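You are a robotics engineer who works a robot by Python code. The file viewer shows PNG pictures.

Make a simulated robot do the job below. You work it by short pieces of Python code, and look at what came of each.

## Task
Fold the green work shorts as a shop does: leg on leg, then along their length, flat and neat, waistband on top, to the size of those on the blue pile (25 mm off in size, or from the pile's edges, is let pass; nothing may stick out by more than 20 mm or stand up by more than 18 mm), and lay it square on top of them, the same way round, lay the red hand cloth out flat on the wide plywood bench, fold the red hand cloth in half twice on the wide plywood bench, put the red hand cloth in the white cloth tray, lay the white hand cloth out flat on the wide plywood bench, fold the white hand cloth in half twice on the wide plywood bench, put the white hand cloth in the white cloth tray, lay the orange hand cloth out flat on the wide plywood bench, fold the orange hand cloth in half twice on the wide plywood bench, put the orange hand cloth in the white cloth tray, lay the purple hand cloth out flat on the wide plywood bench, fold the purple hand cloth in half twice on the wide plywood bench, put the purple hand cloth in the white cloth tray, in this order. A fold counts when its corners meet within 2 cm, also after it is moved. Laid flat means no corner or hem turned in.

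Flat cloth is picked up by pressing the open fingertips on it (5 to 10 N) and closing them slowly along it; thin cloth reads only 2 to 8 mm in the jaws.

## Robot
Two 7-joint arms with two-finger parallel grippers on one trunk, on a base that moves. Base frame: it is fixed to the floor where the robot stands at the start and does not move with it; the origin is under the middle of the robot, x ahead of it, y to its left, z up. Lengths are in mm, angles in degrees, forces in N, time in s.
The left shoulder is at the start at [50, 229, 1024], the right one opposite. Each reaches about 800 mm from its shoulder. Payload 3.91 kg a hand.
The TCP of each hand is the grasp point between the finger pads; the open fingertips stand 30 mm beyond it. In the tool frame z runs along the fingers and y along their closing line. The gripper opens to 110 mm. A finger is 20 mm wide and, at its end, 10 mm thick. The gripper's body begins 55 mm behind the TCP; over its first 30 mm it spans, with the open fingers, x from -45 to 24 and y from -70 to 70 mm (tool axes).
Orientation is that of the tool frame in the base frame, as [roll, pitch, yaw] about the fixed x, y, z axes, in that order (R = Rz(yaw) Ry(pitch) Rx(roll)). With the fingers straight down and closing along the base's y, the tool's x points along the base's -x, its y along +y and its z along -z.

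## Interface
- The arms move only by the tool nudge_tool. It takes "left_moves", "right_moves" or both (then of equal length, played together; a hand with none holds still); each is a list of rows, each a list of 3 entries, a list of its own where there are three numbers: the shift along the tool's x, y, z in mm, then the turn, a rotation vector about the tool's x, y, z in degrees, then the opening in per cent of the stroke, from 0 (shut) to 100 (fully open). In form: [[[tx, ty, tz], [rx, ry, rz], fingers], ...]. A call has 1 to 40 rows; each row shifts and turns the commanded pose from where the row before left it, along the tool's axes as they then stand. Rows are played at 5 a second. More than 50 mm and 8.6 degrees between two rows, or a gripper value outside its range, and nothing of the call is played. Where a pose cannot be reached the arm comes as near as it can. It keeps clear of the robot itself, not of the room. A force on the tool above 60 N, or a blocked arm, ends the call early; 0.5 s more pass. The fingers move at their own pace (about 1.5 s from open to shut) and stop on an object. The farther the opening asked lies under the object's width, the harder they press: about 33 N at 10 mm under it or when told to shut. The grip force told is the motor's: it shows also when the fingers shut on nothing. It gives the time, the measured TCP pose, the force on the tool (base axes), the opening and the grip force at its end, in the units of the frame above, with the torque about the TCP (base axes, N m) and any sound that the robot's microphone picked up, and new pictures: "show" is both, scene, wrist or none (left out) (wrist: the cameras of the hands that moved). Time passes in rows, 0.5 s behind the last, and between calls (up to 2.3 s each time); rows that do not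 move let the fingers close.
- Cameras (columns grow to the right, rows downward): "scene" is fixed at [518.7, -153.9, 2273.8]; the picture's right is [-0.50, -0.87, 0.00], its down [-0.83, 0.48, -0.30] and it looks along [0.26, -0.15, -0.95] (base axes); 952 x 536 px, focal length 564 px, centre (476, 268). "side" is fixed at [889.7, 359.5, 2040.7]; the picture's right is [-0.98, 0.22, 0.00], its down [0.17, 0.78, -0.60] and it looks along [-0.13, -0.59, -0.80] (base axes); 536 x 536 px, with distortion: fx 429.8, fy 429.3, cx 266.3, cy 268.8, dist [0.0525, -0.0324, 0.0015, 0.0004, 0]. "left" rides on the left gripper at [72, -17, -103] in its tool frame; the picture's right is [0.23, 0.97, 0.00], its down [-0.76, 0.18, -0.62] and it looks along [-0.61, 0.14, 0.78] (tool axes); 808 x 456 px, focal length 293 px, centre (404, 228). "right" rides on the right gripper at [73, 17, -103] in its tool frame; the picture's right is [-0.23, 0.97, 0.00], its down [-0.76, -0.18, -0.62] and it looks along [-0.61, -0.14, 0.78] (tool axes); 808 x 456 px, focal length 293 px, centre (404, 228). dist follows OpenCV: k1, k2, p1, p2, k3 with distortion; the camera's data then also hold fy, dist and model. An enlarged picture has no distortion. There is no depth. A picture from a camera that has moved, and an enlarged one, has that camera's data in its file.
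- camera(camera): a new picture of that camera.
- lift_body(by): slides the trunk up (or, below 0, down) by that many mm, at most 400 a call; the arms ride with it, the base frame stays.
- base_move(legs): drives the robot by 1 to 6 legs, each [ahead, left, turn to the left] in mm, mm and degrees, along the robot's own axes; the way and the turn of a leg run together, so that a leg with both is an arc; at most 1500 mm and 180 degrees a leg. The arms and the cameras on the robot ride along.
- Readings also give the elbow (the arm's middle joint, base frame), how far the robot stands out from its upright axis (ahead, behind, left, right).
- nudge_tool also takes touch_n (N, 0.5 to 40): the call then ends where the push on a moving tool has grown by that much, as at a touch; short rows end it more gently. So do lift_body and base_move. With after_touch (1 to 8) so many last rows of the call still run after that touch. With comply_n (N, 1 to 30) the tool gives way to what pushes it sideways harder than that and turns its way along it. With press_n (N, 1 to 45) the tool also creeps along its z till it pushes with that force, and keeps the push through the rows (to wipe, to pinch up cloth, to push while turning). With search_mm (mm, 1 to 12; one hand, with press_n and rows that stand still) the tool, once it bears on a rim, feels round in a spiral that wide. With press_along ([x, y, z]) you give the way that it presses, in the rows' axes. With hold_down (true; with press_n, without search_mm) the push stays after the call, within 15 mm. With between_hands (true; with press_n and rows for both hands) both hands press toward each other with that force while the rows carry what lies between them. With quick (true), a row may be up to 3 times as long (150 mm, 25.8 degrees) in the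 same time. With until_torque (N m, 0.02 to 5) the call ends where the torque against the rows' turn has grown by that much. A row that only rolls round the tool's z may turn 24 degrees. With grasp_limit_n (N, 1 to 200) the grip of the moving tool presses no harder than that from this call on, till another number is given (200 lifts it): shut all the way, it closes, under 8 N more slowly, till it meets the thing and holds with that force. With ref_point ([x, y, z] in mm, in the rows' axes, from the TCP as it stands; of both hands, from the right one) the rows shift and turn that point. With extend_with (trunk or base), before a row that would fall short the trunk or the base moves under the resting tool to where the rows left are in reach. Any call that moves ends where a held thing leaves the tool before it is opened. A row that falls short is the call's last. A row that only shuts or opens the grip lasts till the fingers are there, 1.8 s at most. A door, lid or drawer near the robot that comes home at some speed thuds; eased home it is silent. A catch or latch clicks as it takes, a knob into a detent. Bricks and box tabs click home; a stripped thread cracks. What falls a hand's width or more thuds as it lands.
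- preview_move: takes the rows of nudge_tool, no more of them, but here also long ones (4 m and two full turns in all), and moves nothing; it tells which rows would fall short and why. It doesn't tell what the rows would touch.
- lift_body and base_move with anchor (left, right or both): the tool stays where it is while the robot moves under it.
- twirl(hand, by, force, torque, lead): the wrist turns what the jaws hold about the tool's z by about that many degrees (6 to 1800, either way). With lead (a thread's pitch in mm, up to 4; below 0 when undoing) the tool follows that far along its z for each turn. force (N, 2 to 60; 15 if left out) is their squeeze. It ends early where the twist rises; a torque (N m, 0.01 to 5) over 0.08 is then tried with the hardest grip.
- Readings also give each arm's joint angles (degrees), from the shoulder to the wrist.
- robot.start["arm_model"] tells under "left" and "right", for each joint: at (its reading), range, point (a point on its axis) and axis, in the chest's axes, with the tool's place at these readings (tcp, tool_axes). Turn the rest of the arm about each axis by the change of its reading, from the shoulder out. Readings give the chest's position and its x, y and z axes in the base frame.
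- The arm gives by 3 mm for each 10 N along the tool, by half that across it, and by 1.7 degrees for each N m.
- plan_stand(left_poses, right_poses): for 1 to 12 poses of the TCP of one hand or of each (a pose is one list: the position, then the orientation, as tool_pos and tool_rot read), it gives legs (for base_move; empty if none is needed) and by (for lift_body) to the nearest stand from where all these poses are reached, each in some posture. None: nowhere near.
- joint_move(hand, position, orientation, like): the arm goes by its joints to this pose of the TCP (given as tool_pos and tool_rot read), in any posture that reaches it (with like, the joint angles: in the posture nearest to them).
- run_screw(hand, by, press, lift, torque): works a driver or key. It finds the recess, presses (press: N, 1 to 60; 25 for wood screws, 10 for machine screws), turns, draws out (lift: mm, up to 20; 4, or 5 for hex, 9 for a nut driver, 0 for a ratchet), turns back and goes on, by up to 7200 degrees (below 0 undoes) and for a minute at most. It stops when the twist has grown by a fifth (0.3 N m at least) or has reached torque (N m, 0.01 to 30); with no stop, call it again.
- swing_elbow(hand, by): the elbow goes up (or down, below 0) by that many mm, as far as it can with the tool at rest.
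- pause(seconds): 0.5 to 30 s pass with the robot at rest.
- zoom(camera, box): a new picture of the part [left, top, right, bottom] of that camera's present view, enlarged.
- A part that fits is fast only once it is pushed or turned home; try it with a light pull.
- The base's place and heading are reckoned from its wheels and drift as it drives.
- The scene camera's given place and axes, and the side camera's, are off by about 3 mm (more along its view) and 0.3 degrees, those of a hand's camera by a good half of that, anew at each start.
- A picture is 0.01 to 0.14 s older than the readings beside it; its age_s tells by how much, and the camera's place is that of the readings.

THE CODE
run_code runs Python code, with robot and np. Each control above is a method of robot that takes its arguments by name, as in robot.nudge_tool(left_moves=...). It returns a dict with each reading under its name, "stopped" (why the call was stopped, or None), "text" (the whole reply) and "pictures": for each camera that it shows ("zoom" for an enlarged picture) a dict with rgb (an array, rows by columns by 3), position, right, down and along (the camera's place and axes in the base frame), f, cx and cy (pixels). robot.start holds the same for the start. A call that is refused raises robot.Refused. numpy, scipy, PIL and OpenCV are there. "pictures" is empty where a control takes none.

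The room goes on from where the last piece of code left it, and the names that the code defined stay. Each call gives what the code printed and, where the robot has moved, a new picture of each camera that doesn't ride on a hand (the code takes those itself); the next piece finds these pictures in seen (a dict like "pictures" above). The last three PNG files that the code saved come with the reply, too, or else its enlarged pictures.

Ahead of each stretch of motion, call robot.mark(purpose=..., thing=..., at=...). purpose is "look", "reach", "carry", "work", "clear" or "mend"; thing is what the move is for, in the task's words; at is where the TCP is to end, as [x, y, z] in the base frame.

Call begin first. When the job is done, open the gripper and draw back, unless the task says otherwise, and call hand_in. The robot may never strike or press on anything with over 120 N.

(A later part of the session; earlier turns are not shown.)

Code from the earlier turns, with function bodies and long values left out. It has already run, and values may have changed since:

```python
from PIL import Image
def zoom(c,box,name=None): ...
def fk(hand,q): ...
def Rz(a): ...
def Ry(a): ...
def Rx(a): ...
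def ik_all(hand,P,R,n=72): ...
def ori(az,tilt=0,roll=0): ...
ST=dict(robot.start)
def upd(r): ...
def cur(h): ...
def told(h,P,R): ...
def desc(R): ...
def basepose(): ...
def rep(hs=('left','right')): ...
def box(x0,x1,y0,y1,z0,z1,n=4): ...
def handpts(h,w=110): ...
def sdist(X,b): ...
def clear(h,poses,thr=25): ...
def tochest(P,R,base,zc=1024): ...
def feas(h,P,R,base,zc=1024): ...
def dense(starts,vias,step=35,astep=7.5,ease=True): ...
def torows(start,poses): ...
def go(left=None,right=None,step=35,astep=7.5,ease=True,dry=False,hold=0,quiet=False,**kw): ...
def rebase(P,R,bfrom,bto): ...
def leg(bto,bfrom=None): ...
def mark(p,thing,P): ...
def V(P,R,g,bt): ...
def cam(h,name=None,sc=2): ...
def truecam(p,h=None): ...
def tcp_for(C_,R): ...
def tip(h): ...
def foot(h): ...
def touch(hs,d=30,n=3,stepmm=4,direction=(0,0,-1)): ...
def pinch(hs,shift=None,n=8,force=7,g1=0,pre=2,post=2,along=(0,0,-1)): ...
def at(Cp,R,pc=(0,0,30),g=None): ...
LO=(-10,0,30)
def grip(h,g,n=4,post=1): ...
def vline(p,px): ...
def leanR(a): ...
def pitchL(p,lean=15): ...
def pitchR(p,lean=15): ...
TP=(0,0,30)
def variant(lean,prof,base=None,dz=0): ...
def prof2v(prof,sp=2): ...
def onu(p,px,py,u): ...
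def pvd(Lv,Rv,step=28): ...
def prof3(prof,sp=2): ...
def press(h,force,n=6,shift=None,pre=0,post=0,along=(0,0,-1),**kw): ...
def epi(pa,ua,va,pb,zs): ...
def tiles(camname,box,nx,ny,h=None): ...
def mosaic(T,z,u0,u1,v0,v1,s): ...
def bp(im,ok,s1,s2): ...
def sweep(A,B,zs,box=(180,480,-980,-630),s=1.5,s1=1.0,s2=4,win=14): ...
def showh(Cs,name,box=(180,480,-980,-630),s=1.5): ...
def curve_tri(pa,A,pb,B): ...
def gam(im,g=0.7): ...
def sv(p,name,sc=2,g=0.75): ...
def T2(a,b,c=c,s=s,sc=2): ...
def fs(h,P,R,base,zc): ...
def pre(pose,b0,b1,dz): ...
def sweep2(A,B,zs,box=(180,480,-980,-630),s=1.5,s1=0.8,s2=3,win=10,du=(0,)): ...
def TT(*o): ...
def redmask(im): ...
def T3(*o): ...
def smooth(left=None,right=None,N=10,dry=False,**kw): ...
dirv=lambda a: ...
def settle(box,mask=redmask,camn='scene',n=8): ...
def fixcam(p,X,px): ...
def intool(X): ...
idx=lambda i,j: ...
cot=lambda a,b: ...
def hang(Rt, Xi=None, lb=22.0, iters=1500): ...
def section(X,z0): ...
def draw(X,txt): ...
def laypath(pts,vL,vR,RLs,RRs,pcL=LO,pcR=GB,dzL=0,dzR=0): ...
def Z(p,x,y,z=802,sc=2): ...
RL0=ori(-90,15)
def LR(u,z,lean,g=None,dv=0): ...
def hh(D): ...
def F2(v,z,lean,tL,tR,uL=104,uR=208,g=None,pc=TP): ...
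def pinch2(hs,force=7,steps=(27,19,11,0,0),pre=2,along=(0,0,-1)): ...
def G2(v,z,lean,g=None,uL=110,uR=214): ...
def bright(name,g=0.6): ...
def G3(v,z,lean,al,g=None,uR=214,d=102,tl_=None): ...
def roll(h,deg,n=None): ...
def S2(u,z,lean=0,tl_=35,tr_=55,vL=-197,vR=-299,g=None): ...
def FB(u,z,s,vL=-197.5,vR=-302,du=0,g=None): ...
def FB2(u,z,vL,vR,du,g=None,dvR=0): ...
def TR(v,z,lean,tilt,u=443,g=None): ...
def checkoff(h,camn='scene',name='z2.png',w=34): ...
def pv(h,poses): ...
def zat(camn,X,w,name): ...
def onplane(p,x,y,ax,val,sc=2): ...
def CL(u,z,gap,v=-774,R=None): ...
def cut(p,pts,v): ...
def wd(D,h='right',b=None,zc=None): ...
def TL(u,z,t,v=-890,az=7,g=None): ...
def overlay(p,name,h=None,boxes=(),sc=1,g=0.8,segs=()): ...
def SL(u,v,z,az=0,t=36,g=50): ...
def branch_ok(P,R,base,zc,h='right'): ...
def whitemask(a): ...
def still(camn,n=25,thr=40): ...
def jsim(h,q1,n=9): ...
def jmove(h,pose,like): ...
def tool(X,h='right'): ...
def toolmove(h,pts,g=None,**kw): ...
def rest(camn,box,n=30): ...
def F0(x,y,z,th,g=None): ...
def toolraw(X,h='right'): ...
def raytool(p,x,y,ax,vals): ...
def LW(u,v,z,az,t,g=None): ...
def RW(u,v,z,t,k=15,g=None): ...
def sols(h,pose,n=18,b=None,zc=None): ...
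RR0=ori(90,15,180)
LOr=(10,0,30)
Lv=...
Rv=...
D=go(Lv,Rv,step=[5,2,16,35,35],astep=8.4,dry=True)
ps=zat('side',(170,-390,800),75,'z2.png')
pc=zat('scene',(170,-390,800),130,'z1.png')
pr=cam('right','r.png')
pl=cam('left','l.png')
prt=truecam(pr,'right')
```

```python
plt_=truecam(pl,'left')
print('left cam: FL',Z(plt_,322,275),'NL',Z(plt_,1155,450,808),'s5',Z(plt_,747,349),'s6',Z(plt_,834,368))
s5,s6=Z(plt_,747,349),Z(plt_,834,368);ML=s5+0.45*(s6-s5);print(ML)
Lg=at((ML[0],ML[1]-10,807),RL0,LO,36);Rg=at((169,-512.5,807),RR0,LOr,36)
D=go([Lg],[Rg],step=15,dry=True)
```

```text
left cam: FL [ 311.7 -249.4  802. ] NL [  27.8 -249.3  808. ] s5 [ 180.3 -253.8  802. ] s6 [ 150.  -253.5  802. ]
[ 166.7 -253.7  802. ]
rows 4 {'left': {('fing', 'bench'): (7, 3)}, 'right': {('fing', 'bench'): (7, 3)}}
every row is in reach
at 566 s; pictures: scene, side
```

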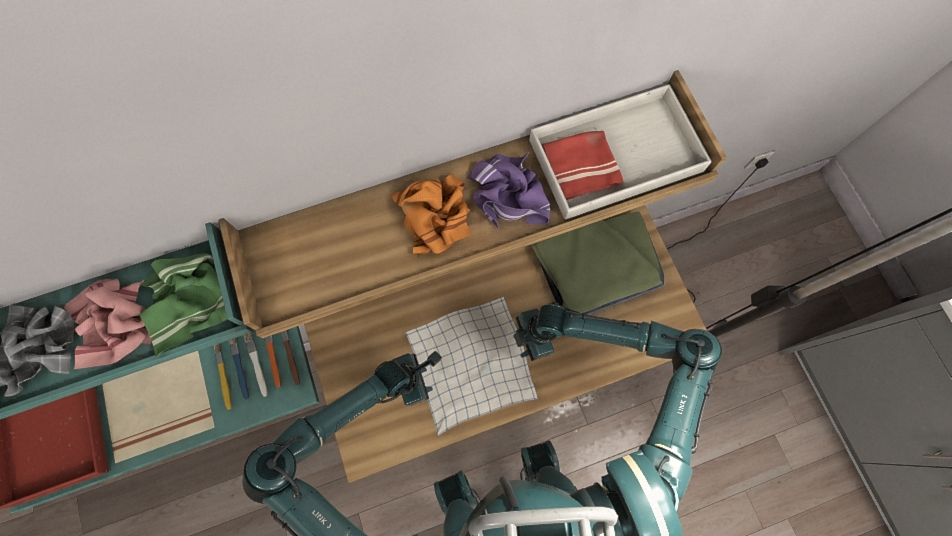

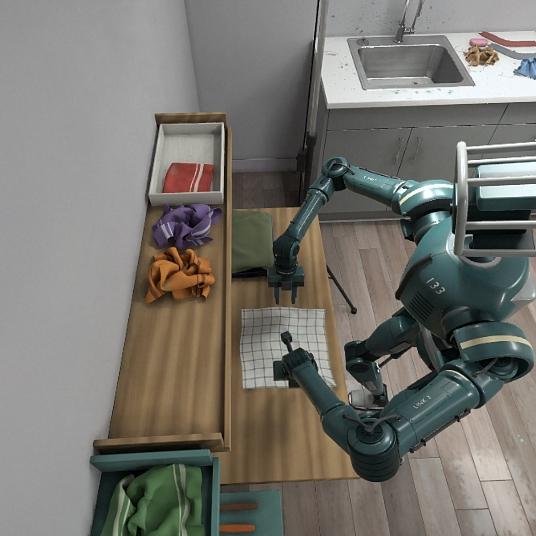

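```python
Lg=at((167.5,-262.5,806),RL0,LO,36);Rg=at((169,-513.5,806),RR0,LOr,36)
mark('reach','white hand cloth',Rg[0])
go([Lg],[Rg],step=15,quiet=True)
pinch2(['left','right'],7)
pl=zoom('left',[300,110,500,223],'z1.png');pr=zoom('right',[300,110,500,223],'z2.png')
```

```text
{"left joints allow a turn about the tool's z of": [140.0, -200.0], "right joints allow a turn about the tool's z of": [210.0, -130.0]}
{'left_mean force': [-0.1, 1.41, 5.49], 'right_mean force': [-1.28, -0.73, 6.08]}
t 571.6 stopped None base [-261.7 -342.9    0.4] chest z 1202.0
  left [ 168.6 -266.8  832.3] [-89.2  15.3   0.7] w 2.1 gf 33.1 F [1.4 0.9 6.7] q [  89.   31. -124.   98.  -89.   42.  -26.] elb [  61.   30. 1184.]
  right [ 169.6 -509.5  833.2] [ 89.1  15.5 178.9] w 2.3 gf 32.9 F [-0.9 -1.3  7.6] q [ 67.  46. -94.  99.  80. -60. -36.] elb [   1. -780. 1111.]
left LO [ 168.7 -265.1  800.7] tip [ 168.7 -274.7  803.4]
right LO [ 169.7 -491.8  807. ] tip [ 169.7 -501.5  804.3]
at 572 s; pictures: scene, side, z1.png, z2.png
```

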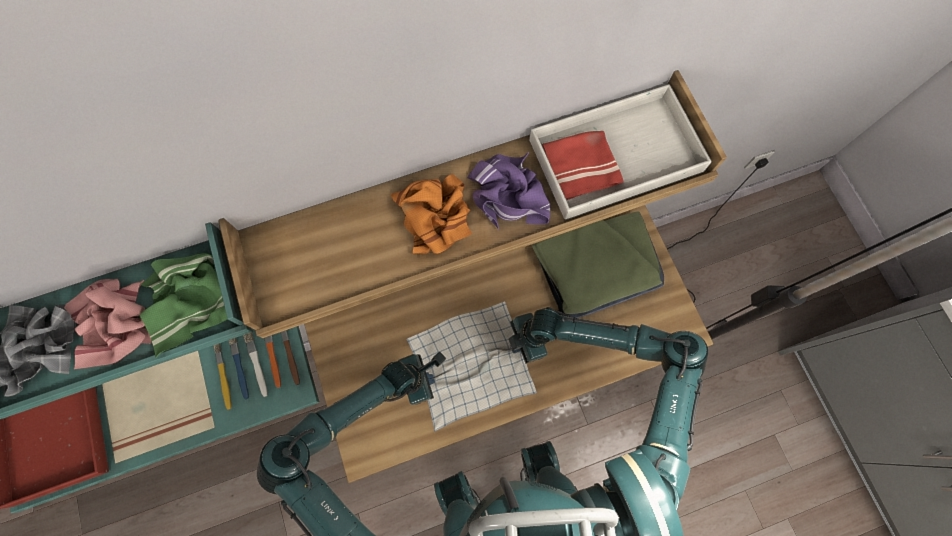

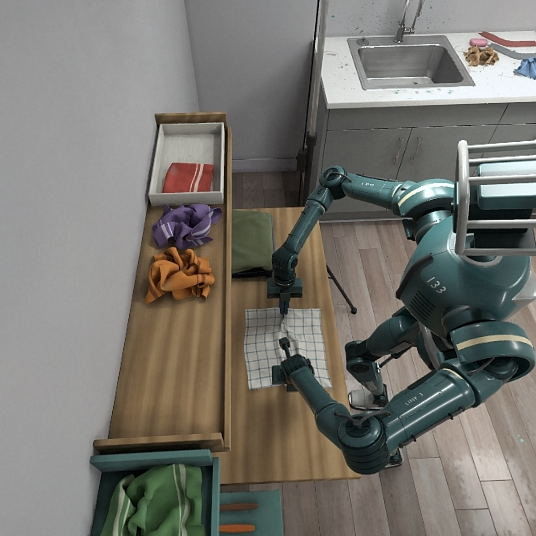

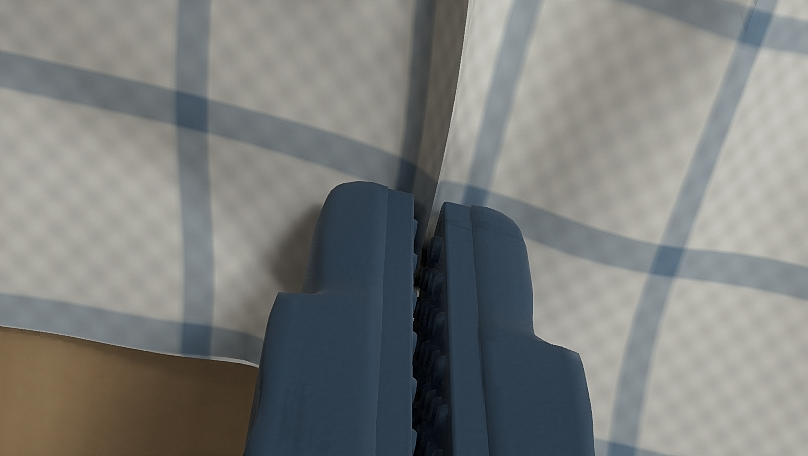

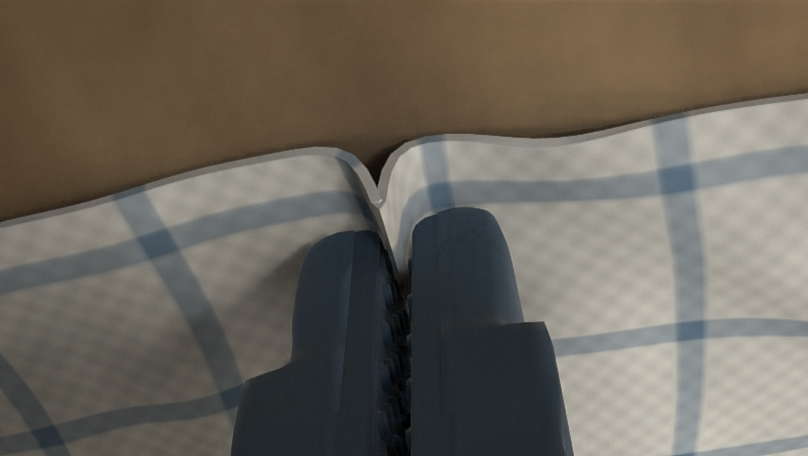

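```python
vL,vR=-274.7,-501.5
pts=[(172,860,3),(208,922,8),(250,941,12),(232,925,14),(200,901,18),(154,858,23),(112,822,28),(92,810,30)]
PP=[LR(*p) for p in pts]
D=go([p[0] for p in PP],[p[1] for p in PP],step=22,dry=True);print(wd(D,'left'),wd(D,'right'),hh(D))
```

```text
rows 20 {'left': {('fing', 'bench'): (3, 19)}, 'right': {('fing', 'bench'): (3, 19)}}
left hand would fall short: row 20 (row 20: joint 5 at its end (1 is at the shoulder); short by 5.0 mm and 0.0 degrees; another posture of the arm reaches the last pose; with extend_with the robot looks for a place from which the rows are in reach)
[432, 422, 413, 405, 403, 406, 412, 427, 434, 416, 397, 379, 364, 351, 340, 330, 322, 314, 308, 306] [418, 407, 397, 389, 386, 389, 396, 411, 419, 400, 380, 361, 346, 333, 321, 311, 302, 294, 288, 285] [122, 121, 121, 120, 120, 120, 120, 120, 120, 120, 120, 120, 120, 120, 120, 120, 120, 120, 120, 120]
at 572 s; pictures: scene, side
```

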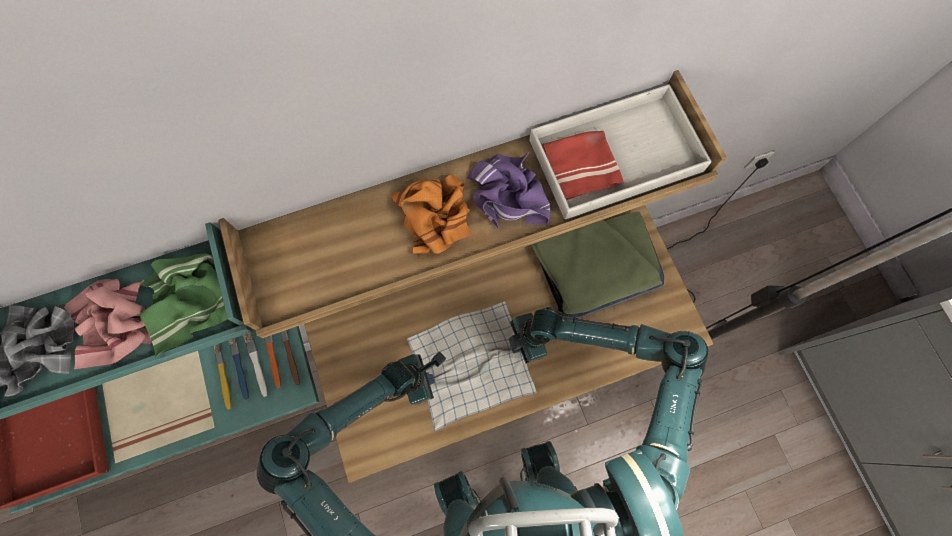

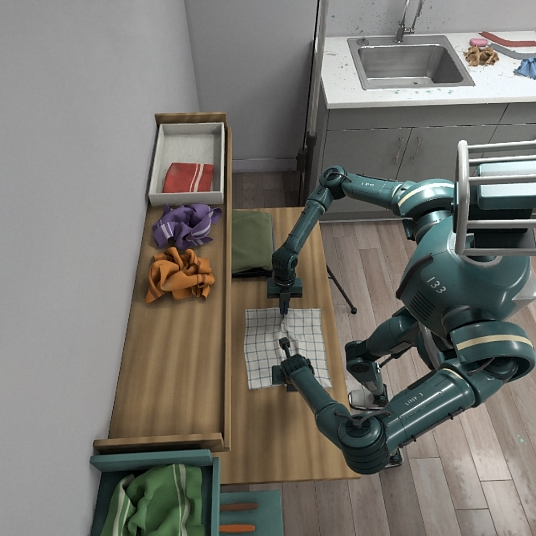

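```python
pts=[(172,862,3),(208,924,8),(250,943,12)]
PP=[LR(*p) for p in pts]
mark('work','white hand cloth',LR(100,812,25)[1][0])
go([p[0] for p in PP],[p[1] for p in PP],step=22)
ps=zat('side',(240,-390,860),62,'z2.png')
pr=cam('right','r.png');pl=cam('left','l.png')
```

```text
{"left joints allow a turn about the tool's z of": [140.0, -200.0], "right joints allow a turn about the tool's z of": [210.0, -130.0]}
t 574.1 stopped None base [-261.7 -342.9    0.4] chest z 1198.6
  left [ 243.3 -267.3  967. ] [-52.   18.8  39.5] w 2.1 gf 33.2 F [-0.1  0.5 -0.9] q [ 103.   33. -117.   99.  -85.   50.  -28.] elb [  51.   39. 1252.]
  right [ 244.  -508.7  967.7] [ 51.7  18.7 140.3] w 2.2 gf 33.1 F [-0.1 -0.6 -0.2] q [ 81.  45. -87. 100.  82. -69. -36.] elb [  17. -780. 1163.]
at 576 s; pictures: scene, side, z2.png, r.png, l.png
```

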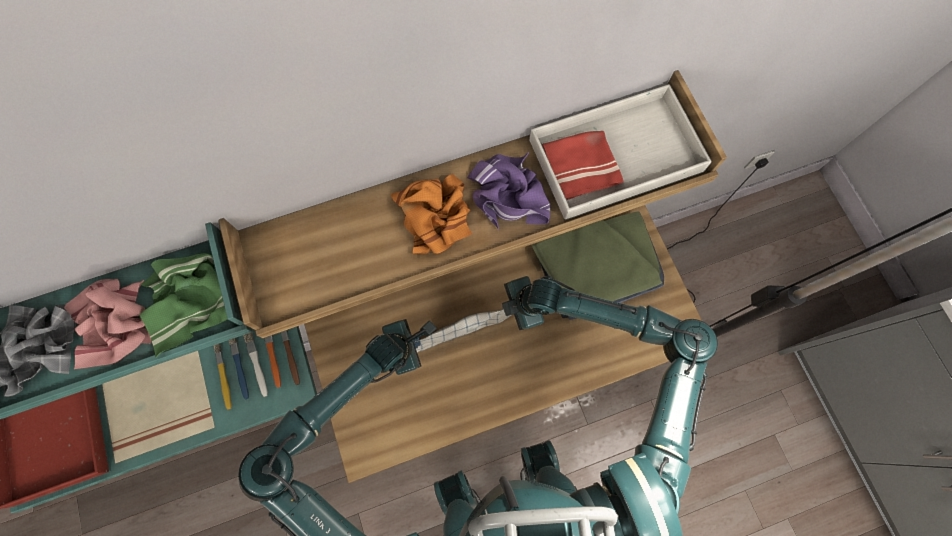

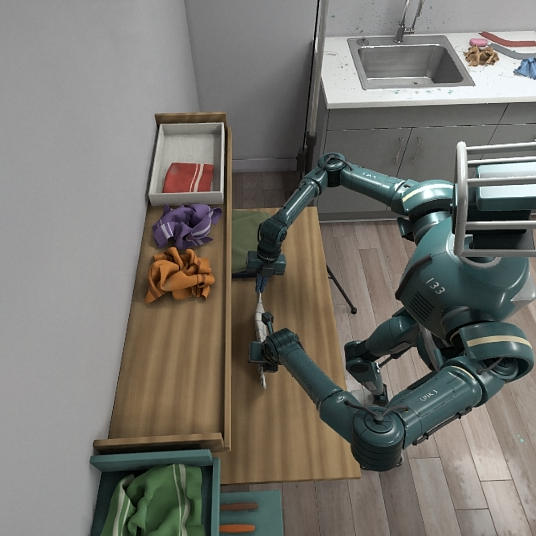

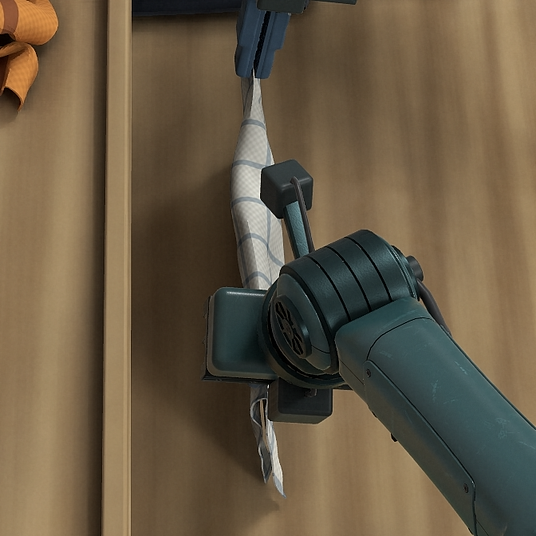

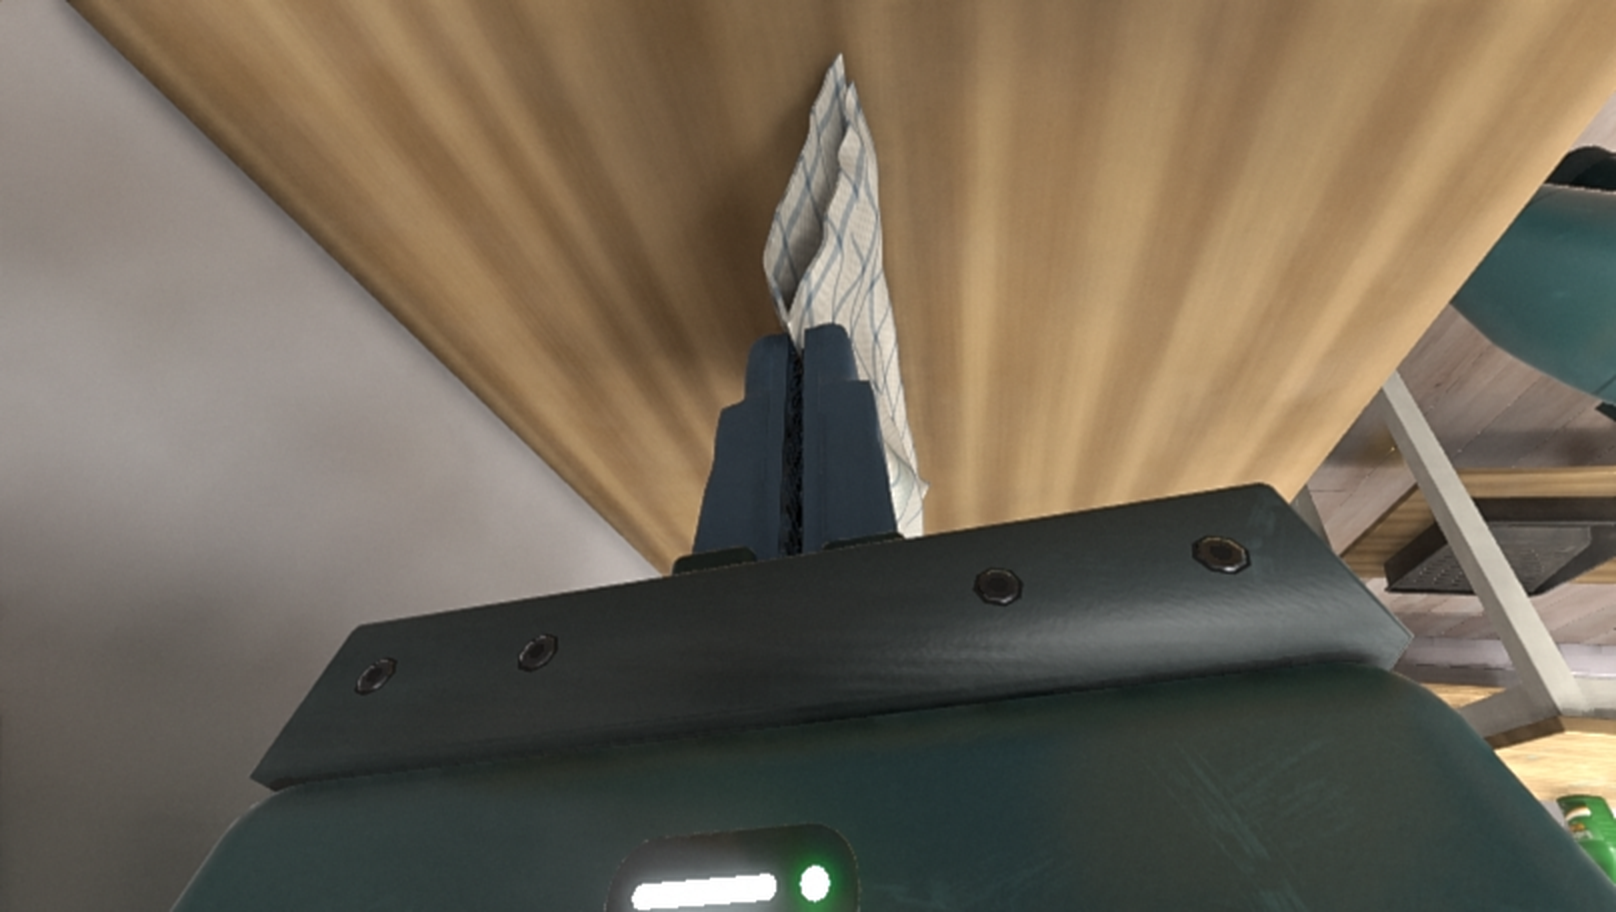

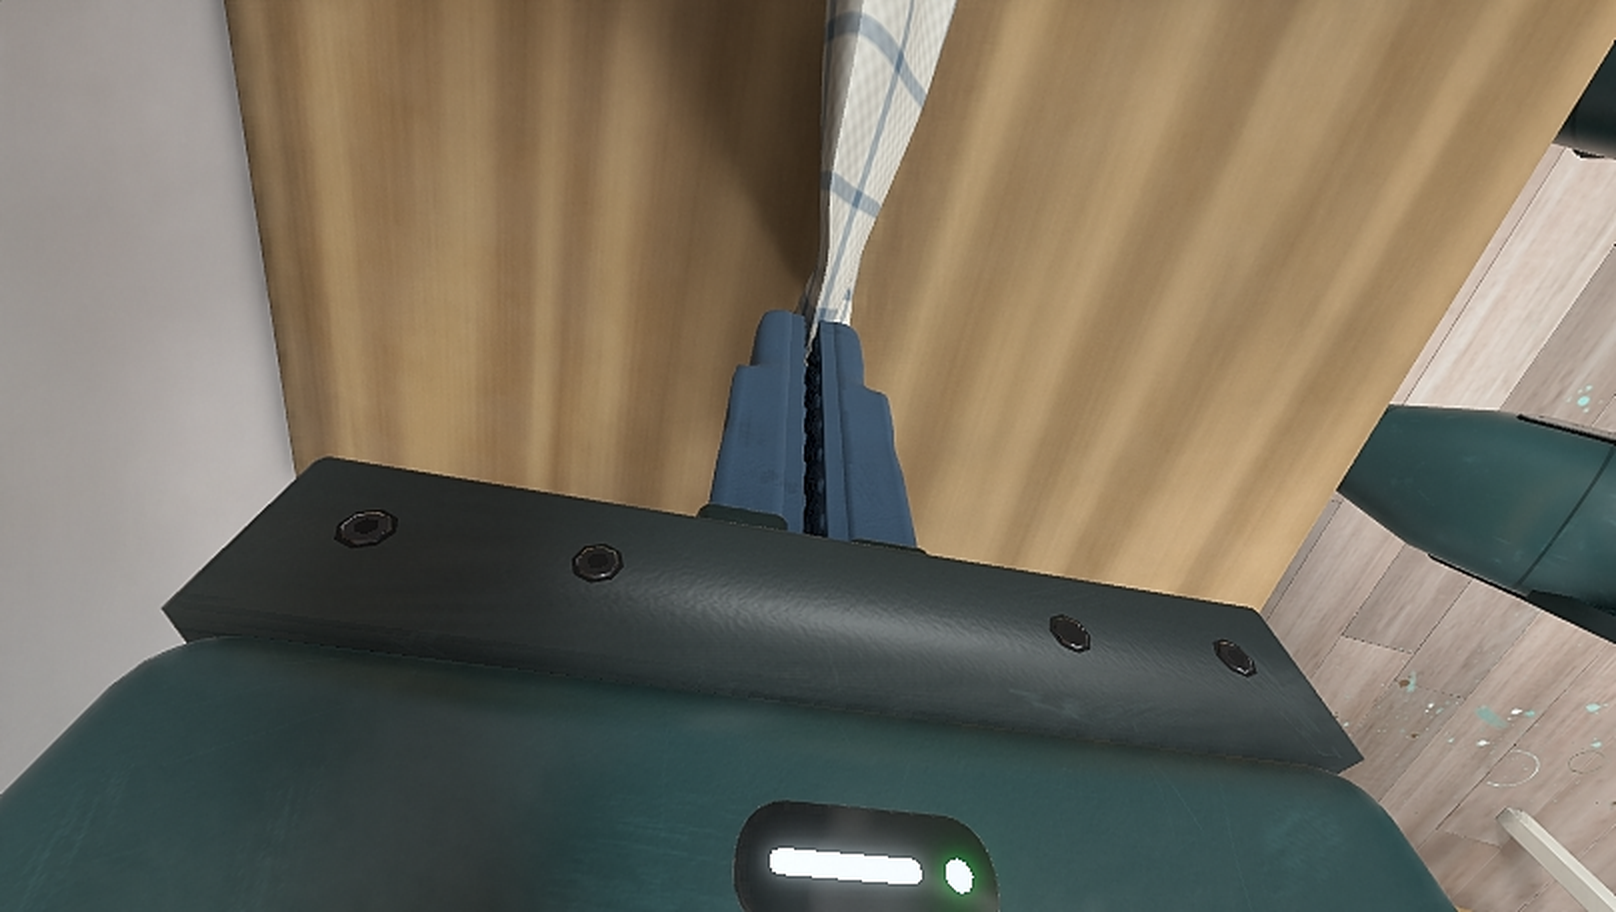

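```python
pts=[(232,927,14),(200,903,18),(156,860,22),(118,824,24),(102,811,25)]
PP=[LR(*p) for p in pts]
go([p[0] for p in PP],[p[1] for p in PP],step=22,dry=True)
go([p[0] for p in PP],[p[1] for p in PP],step=22)
ps=zat('side',(170,-390,800),62,'z2.png')
pc=zat('scene',(170,-390,800),100,'z1.png')
```

```text
rows 11 {'left': {('fing', 'bench'): (4, 10)}, 'right': {('fing', 'bench'): (4, 10)}}
every row is in reach
{"left joints allow a turn about the tool's z of": [220.0, -220.0], "right joints allow a turn about the tool's z of": [260.0, -200.0]}
t 578.2 stopped None base [-261.7 -342.9    0.4] chest z 1199.6
  left [  89.9 -266.3  837.5] [-32.6  28.9  60.8] w 2.1 gf 32.7 F [-0.4  0.6 -1.4] q [  79.   40. -123.  127. -156.   56.   20.] elb [  28.   72. 1141.]
  right [  89.8 -509.2  837.4] [ 32.8  28.7 119.5] w 2.2 gf 32.7 F [-0.  -0.3  0.2] q [ 57.  58. -98. 129.  27. -56.  -4.] elb [ -61. -825. 1097.]
at 578 s; pictures: scene, side, z2.png, z1.png
```

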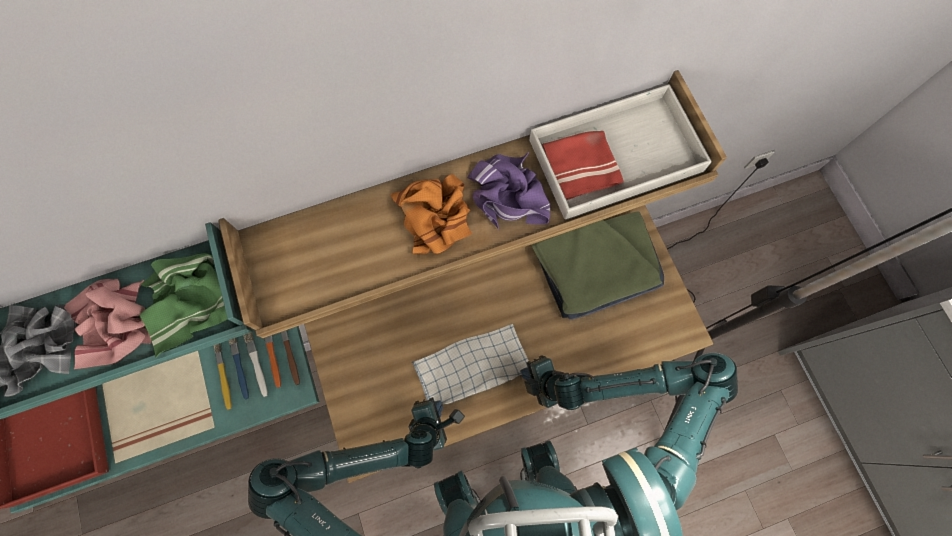

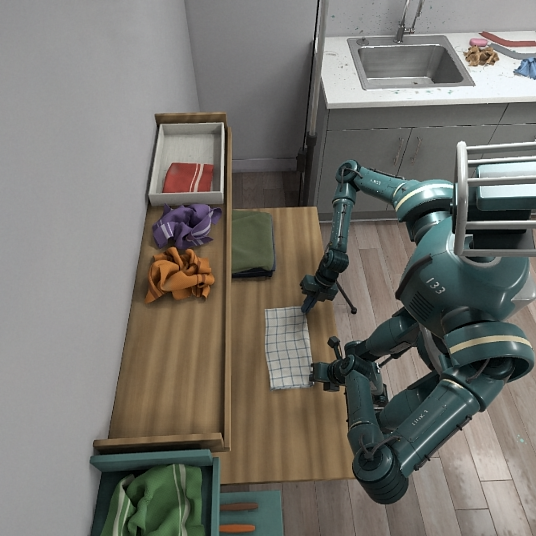

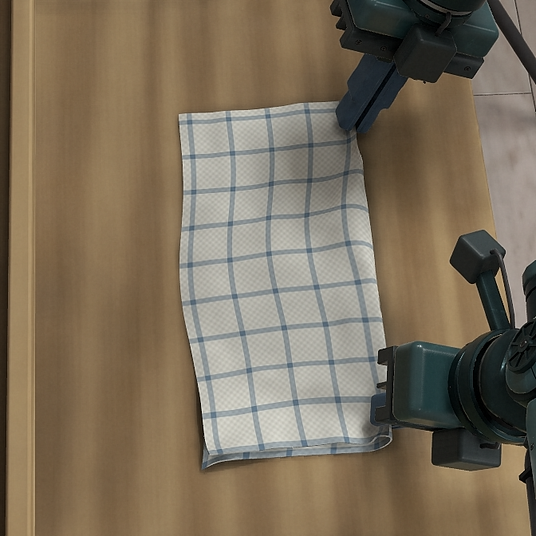

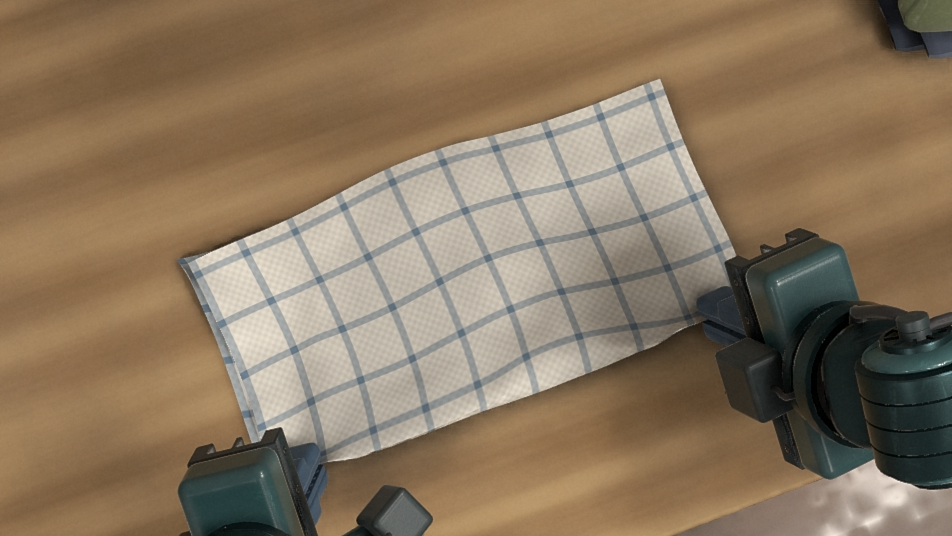

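```python
vL,vR=-274.7,-501.5
L1=LR(100,816,25,16)[0];L2_=LR(88,842,23,30)[0]
Pr,Rr=cur('right')
Rv=[(Pr,Rr,0),(Pr,Rr,0),at((120,-480,900),Ry(-15)@ori(90,18,190)),at((140,-455,1050),Ry(-5)@ori(90,25,235)),at((150,-465,1140),ori(90,35,290)),at((150,-475,1150),ori(90,55,360))]
Lv=[L1,L2_,at((100,-215,900),Ry(-14)@ori(-90,28),TP,40),at((125,-200,970),Ry(-5)@ori(-90,50),TP,50),at((145,-240,1010),ori(-90,68),TP,50),at((150,-300,1020),ori(-90,80),TP,50)]
D=go(Lv,Rv,step=[3,16,35,35,35,35],astep=8,dry=True);print(wd(D,'left'),wd(D,'right'),hh(D))
sols('right',Rv[-1])
```

```text
rows 31 {'left': {('fing', 'bench'): (4, 0)}, 'right': {('fing', 'bench'): (5, 3)}}
every row is in reach
[316, 314, 308, 294, 285, 279, 286, 294, 302, 311, 321, 332, 342, 350, 356, 361, 366, 370, 374, 378, 381, 382, 383, 384, 385, 386, 387, 388, 389, 390, 391] [297, 297, 297, 297, 296, 291, 292, 295, 301, 308, 316, 324, 333, 341, 349, 357, 365, 371, 376, 379, 380, 383, 385, 387, 387, 387, 386, 384, 382, 378, 377] [121, 121, 121, 124, 140, 170, 197, 208, 219, 221, 226, 233, 243, 249, 250, 252, 253, 253, 253, 251, 248, 244, 240, 236, 233, 229, 225, 221, 216, 213, 211]
   20 [  45.   26.   -2.  111.   98. -110.  153.] [   4. -706. 1018.]
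   20 [ 45.  26.  -2. 111. -82. 110. -27.] [   4. -706. 1018.]
   40 [ 49.  42. -16. 111. 108. -94. 149.] [ -21. -774. 1059.]
   40 [ 49.  42. -16. 111. -72.  94. -31.] [ -21. -774. 1059.]
   60 [ 59.  57. -36. 111. 120. -79. 142.] [ -46. -823. 1122.]
   60 [ 59.  57. -36. 111. -60.  79. -38.] [ -46. -823. 1122.]
   80 [ 87.  67. -72. 111. 134. -65. 132.] [ -68. -848. 1199.]
   80 [ 87.  67. -72. 111. -46.  65. -48.] [ -68. -848. 1199.]
   100 [ 127.   65. -120.  111.  153.  -55.  116.] [ -84. -844. 1280.]
   100 [ 127.   65. -120.  111.  -27.   55.  -64.] [ -84. -844. 1280.]
   100 [-53. 115.  60. 111. 153. -55. 116.] [ -84. -844. 1280.]
   100 [-53. 115.  60. 111. -27.  55. -64.] [ -84. -844. 1280.]
   120 [-31. 127.  29. 111.  -4.  51. -84.] [ -93. -812. 1357.]
   140 [ -23.  142.   11.  111. -160.  -53.   75.] [ -94. -757. 1420.]
   140 [ -23.  142.   11.  111.   20.   53. -105.] [ -94. -757. 1420.]
at 578 s; pictures: scene, side
```

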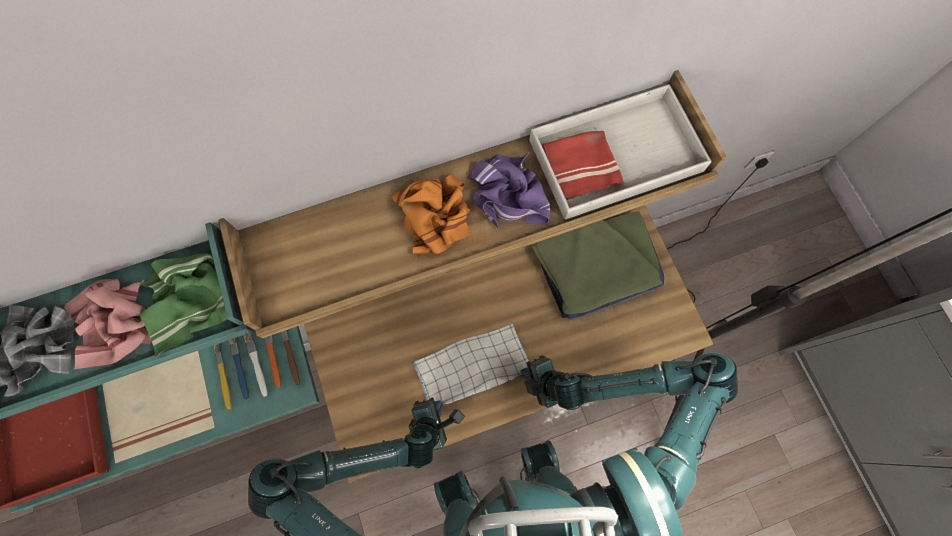

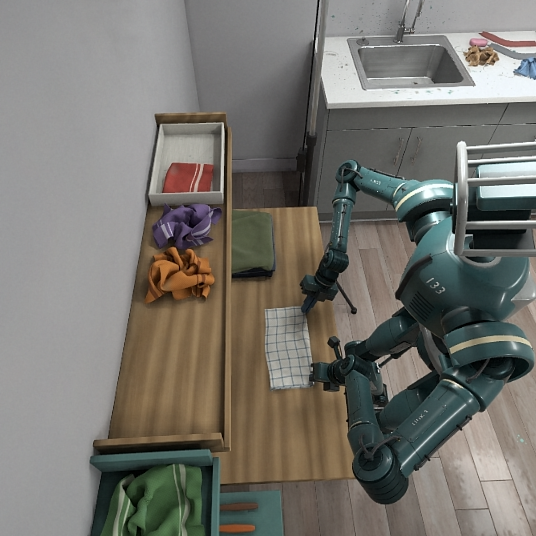

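```python
def brs(h,pose,sgn,n=24,b=None,zc=None):
    b=basepose() if b is None else b;zc=ST['chest position'][2] if zc is None else zc
    P,R,_=pose;Pc,Rc_=tochest(P,R,b,zc)
    s=[(int(sw),q.round().astype(int).tolist()) for sw,q,e,_ in ik_all(h,Pc,Rc_,n) if -10<=sw<=140 and q[5]*sgn>0 and q[1]<90]
    return s
vl_,vr_=-500,-602
seq=[('hang',S2(-55,1082,-26,38,48,vl_,vr_)),('low',S2(-45,905,-20,38,48,vl_,vr_)),('mid',S2(80,885,0,33,50,vl_,vr_)),('end',S2(208,908,12,28,52,vl_,vr_)),('fb.55',FB(96,893,.55,vl_,vr_)),('fb1',FB(32,816,1,vl_,vr_))]
for nm,(l,r) in seq:
    print(nm,'R-',brs('right',r,-1));print('    R+',[s[0] for s in brs('right',r,1)],' L+',[s[0] for s in brs('left',l,1)],' L-',[s[0] for s in brs('left',l,-1)])
```

```text
hang R- [(45, [-6, 52, 35, 130, 134, -115, 158]), (60, [-21, 63, 41, 130, 136, -105, 148]), (75, [-48, 72, 59, 130, 140, -96, 138])]
    R+ [45, 60, 75]  L+ [15, 30, 45, 60, 75, 90, 105, 120, 135]  L- [15, 30, 45, 60, 75, 90, 105]
low R- [(60, [-28, 46, 23, 122, 103, -102, 119]), (75, [-36, 58, 21, 122, 109, -89, 116]), (90, [-47, 70, 24, 122, 117, -77, 110])]
    R+ [60, 75, 90]  L+ [0, 15, 30, 45, 60, 75, 90, 105, 120, 135]  L- [0, 15, 60, 75, 90, 105, 120, 135]
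mid R- [(30, [-2, 28, 19, 108, 83, -110, 103]), (45, [-6, 39, 12, 108, 92, -98, 104]), (60, [-8, 51, 5, 108, 100, -86, 102]), (75, [-8, 63, -4, 108, 110, -74, 99]), (90, [-2, 75, -19, 108, 120, -63, 94]), (105, [45, 83, -75, 108, 134, -53, 85])]
    R+ [30, 45, 60, 75, 90, 105]  L+ [0, 15, 30, 45, 60, 75, 90, 105, 120, 135]  L- [0, 15, 30, 45, 105, 120, 135]
end R- [(15, [21, 22, 15, 88, 72, -109, 90]), (30, [19, 32, 5, 88, 84, -99, 93]), (45, [19, 42, -6, 88, 94, -88, 93]), (60, [22, 52, -19, 88, 105, -78, 91]), (75, [31, 61, -37, 88, 117, -68, 87]), (90, [49, 68, -65, 88, 131, -59, 80]), (105, [77, 69, -102, 88, 147, -52, 71])]
    R+ [15, 30, 45, 60, 75, 90, 105, 120]  L+ [15, 30, 45, 60, 75, 90, 105, 120, 135]  L- [0, 15, 30, 45, 60, 75, 90, 105, 120, 135]
fb.55 R- [(30, [-3, 28, 19, 115, 75, -106, 53]), (45, [-7, 40, 13, 115, 84, -93, 56]), (60, [-10, 52, 7, 115, 91, -80, 56]), (75, [-11, 65, 0, 115, 99, -68, 55]), (90, [-7, 77, -13, 115, 109, -55, 51]), (105, [68, 86, -95, 115, 121, -43, 44])]
    R+ [30, 45, 60, 75, 90, 105]  L+ [30, 45, 60, 75, 90, 105, 120, 135]  L- [0, 15, 30, 75, 90, 105, 120, 135]
fb1 R- [(15, [-12, 7, 28, 122, 50, -114, -3]), (30, [-18, 19, 22, 122, 60, -103, 5]), (45, [-22, 31, 16, 122, 68, -91, 11]), (60, [-26, 44, 10, 122, 74, -79, 16]), (75, [-28, 56, 5, 122, 80, -66, 19]), (90, [-29, 69, -2, 122, 86, -53, 21]), (105, [-19, 82, -20, 122, 93, -39, 21])]
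    R+ [45, 60, 75, 90, 105]  L+ [0, 60, 75, 90, 105]  L- [0, 15, 60, 75, 90, 105]
at 578 s; pictures: none, as the robot has not moved
```

```python
Rv=[(Pr,Rr,0),(Pr,Rr,0),at((120,-480,900),Ry(-15)@ori(90,18,190)),at((140,-465,1050),Ry(-5)@ori(90,25,235)),at((140,-490,1140),ori(90,35,290)),at((135,-510,1150),ori(90,55,360))]
Lv=[L1,L2_,at((100,-215,900),Ry(-14)@ori(-90,28),TP,40),at((120,-215,970),Ry(-5)@ori(-90,50),TP,50),at((132,-270,1010),ori(-90,68),TP,50),at((135,-345,1020),ori(-90,80),TP,50)]
go(Lv,Rv,step=[3,16,35,35,35,35],astep=8,dry=True)
mark('clear','white hand cloth',L2_[0])
go(Lv[:2],None,step=[2.5,16],quiet=True)
mark('work','white hand cloth',Rv[-1][0])
go(Lv[2:],Rv[2:],step=35,astep=8)
pz=rest('left',[250,20,560,200],12);Image.fromarray(pz['rgb']).save('z1.png')
pl=cam('left','l.png');ps=zat('side',(135,-490,1000),62,'z2.png')
```

```text
rows 31 {'left': {('fing', 'bench'): (4, 0)}, 'right': {('fing', 'bench'): (5, 3)}}
every row is in reach
{"left joints allow a turn about the tool's z of": [220.0, -220.0]}
{"left joints allow a turn about the tool's z of": [110.0, -320.0], "right joints allow a turn about the tool's z of": [50.0, -320.0]}
t 585.9 stopped None base [-261.7 -342.9    0.4] chest z 1200.0
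  left [ 135.8 -316.2 1024.8] [-89.9  79.9  -0.1] w 54.8 gf 0.0 F [-0.7  2.1 -1. ] q [  70.   56.  -93.  112.  -15.   31. -100.] elb [ -34.  130. 1135.]
  right [ 133.1 -535.3 1167. ] [89.8 55.  -0.6] w 2.2 gf 33.3 F [-0.3 -0.2 -0.1] q [ 87.  72. -72. 113. 136. -67. 128.] elb [ -95. -862. 1201.]
30383 23521 16655 16384 10491 13591 6486 0
at 588 s; pictures: scene, side, z1.png, l.png, z2.png
```

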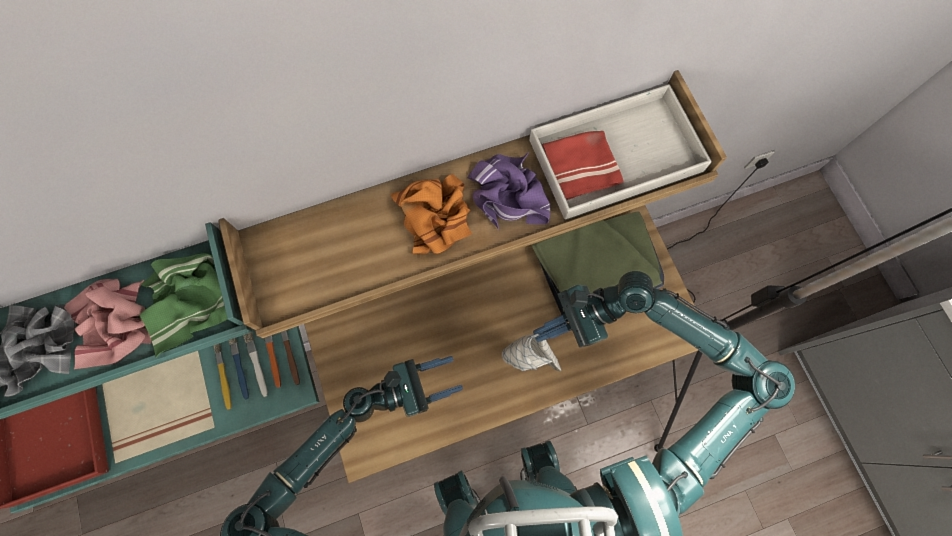

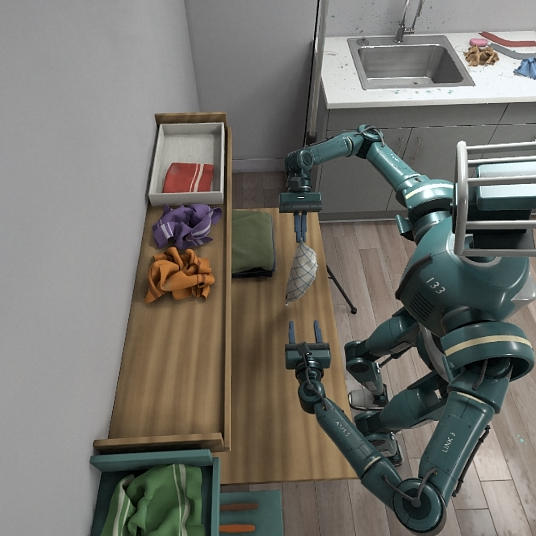

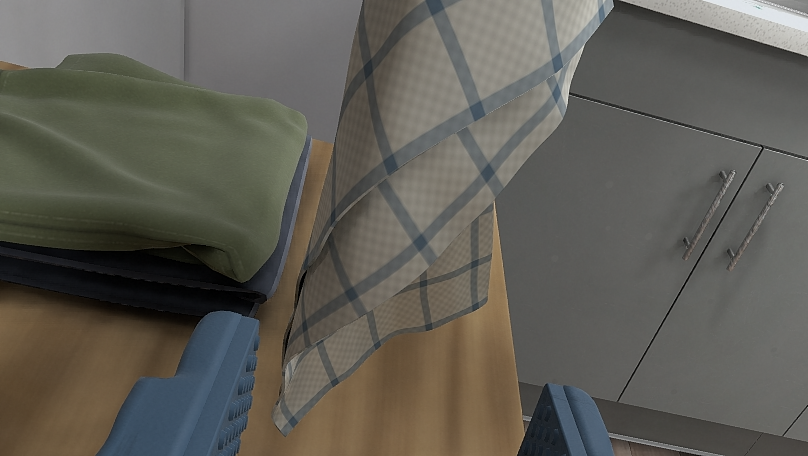

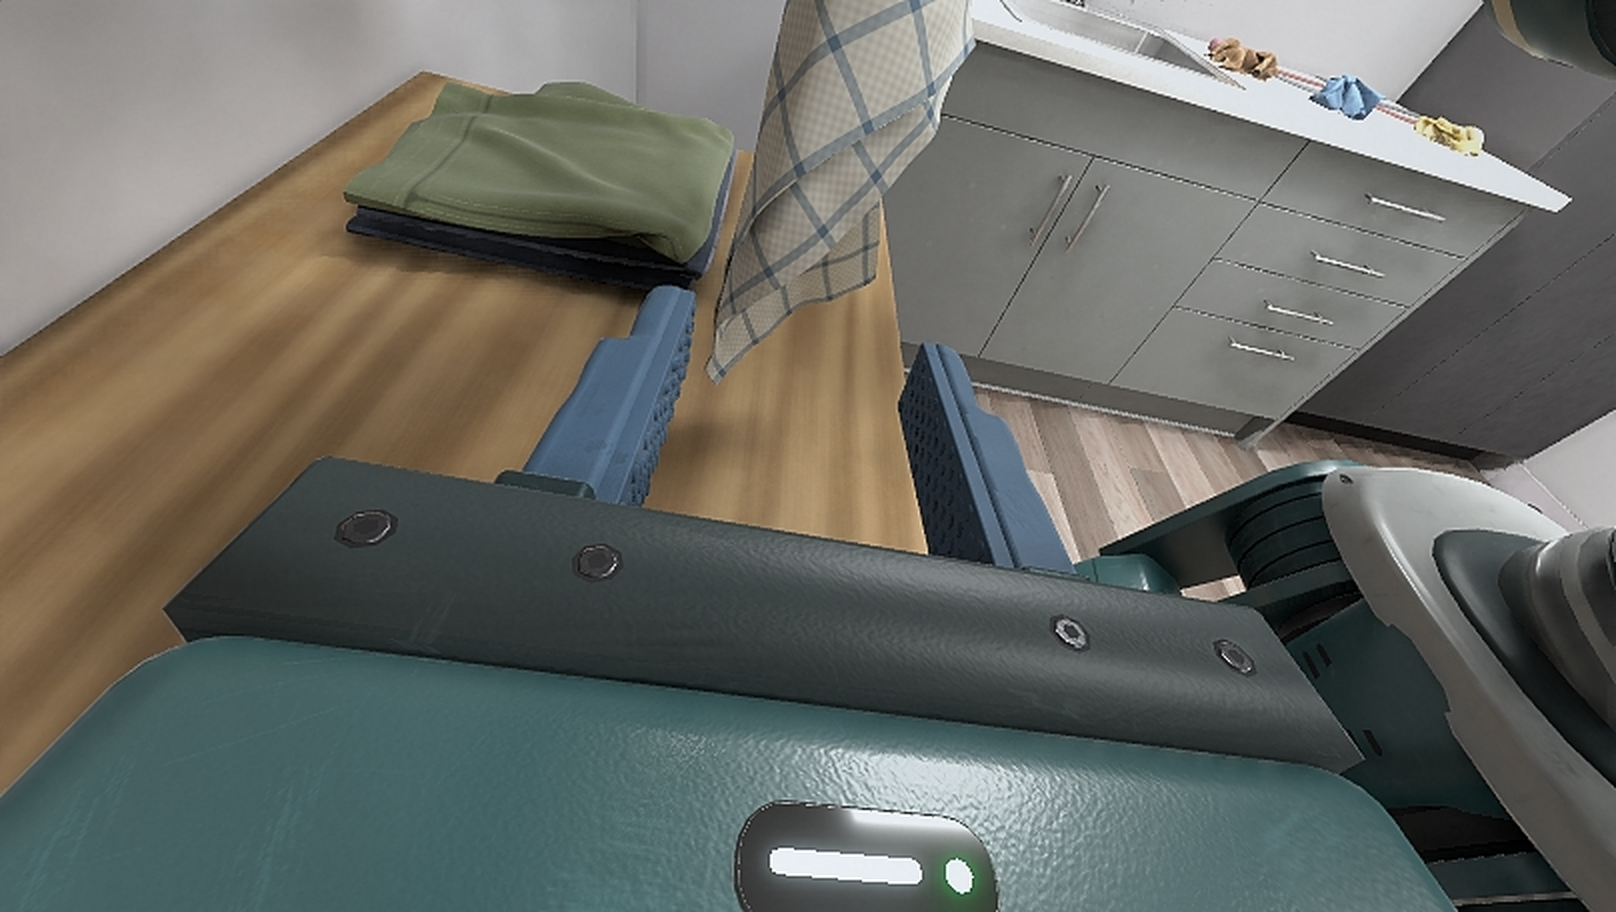

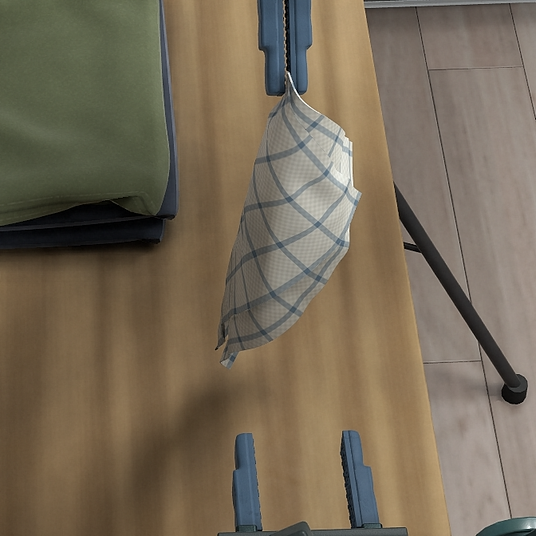

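```python
ps=zat('side',(100,-510,1040),26,'z2.png')
pc=zat('scene',(110,-510,1030),42,'z1.png')
pr=cam('right','r.png')
```

```text
at 588 s; pictures: z2.png, z1.png, r.png
```

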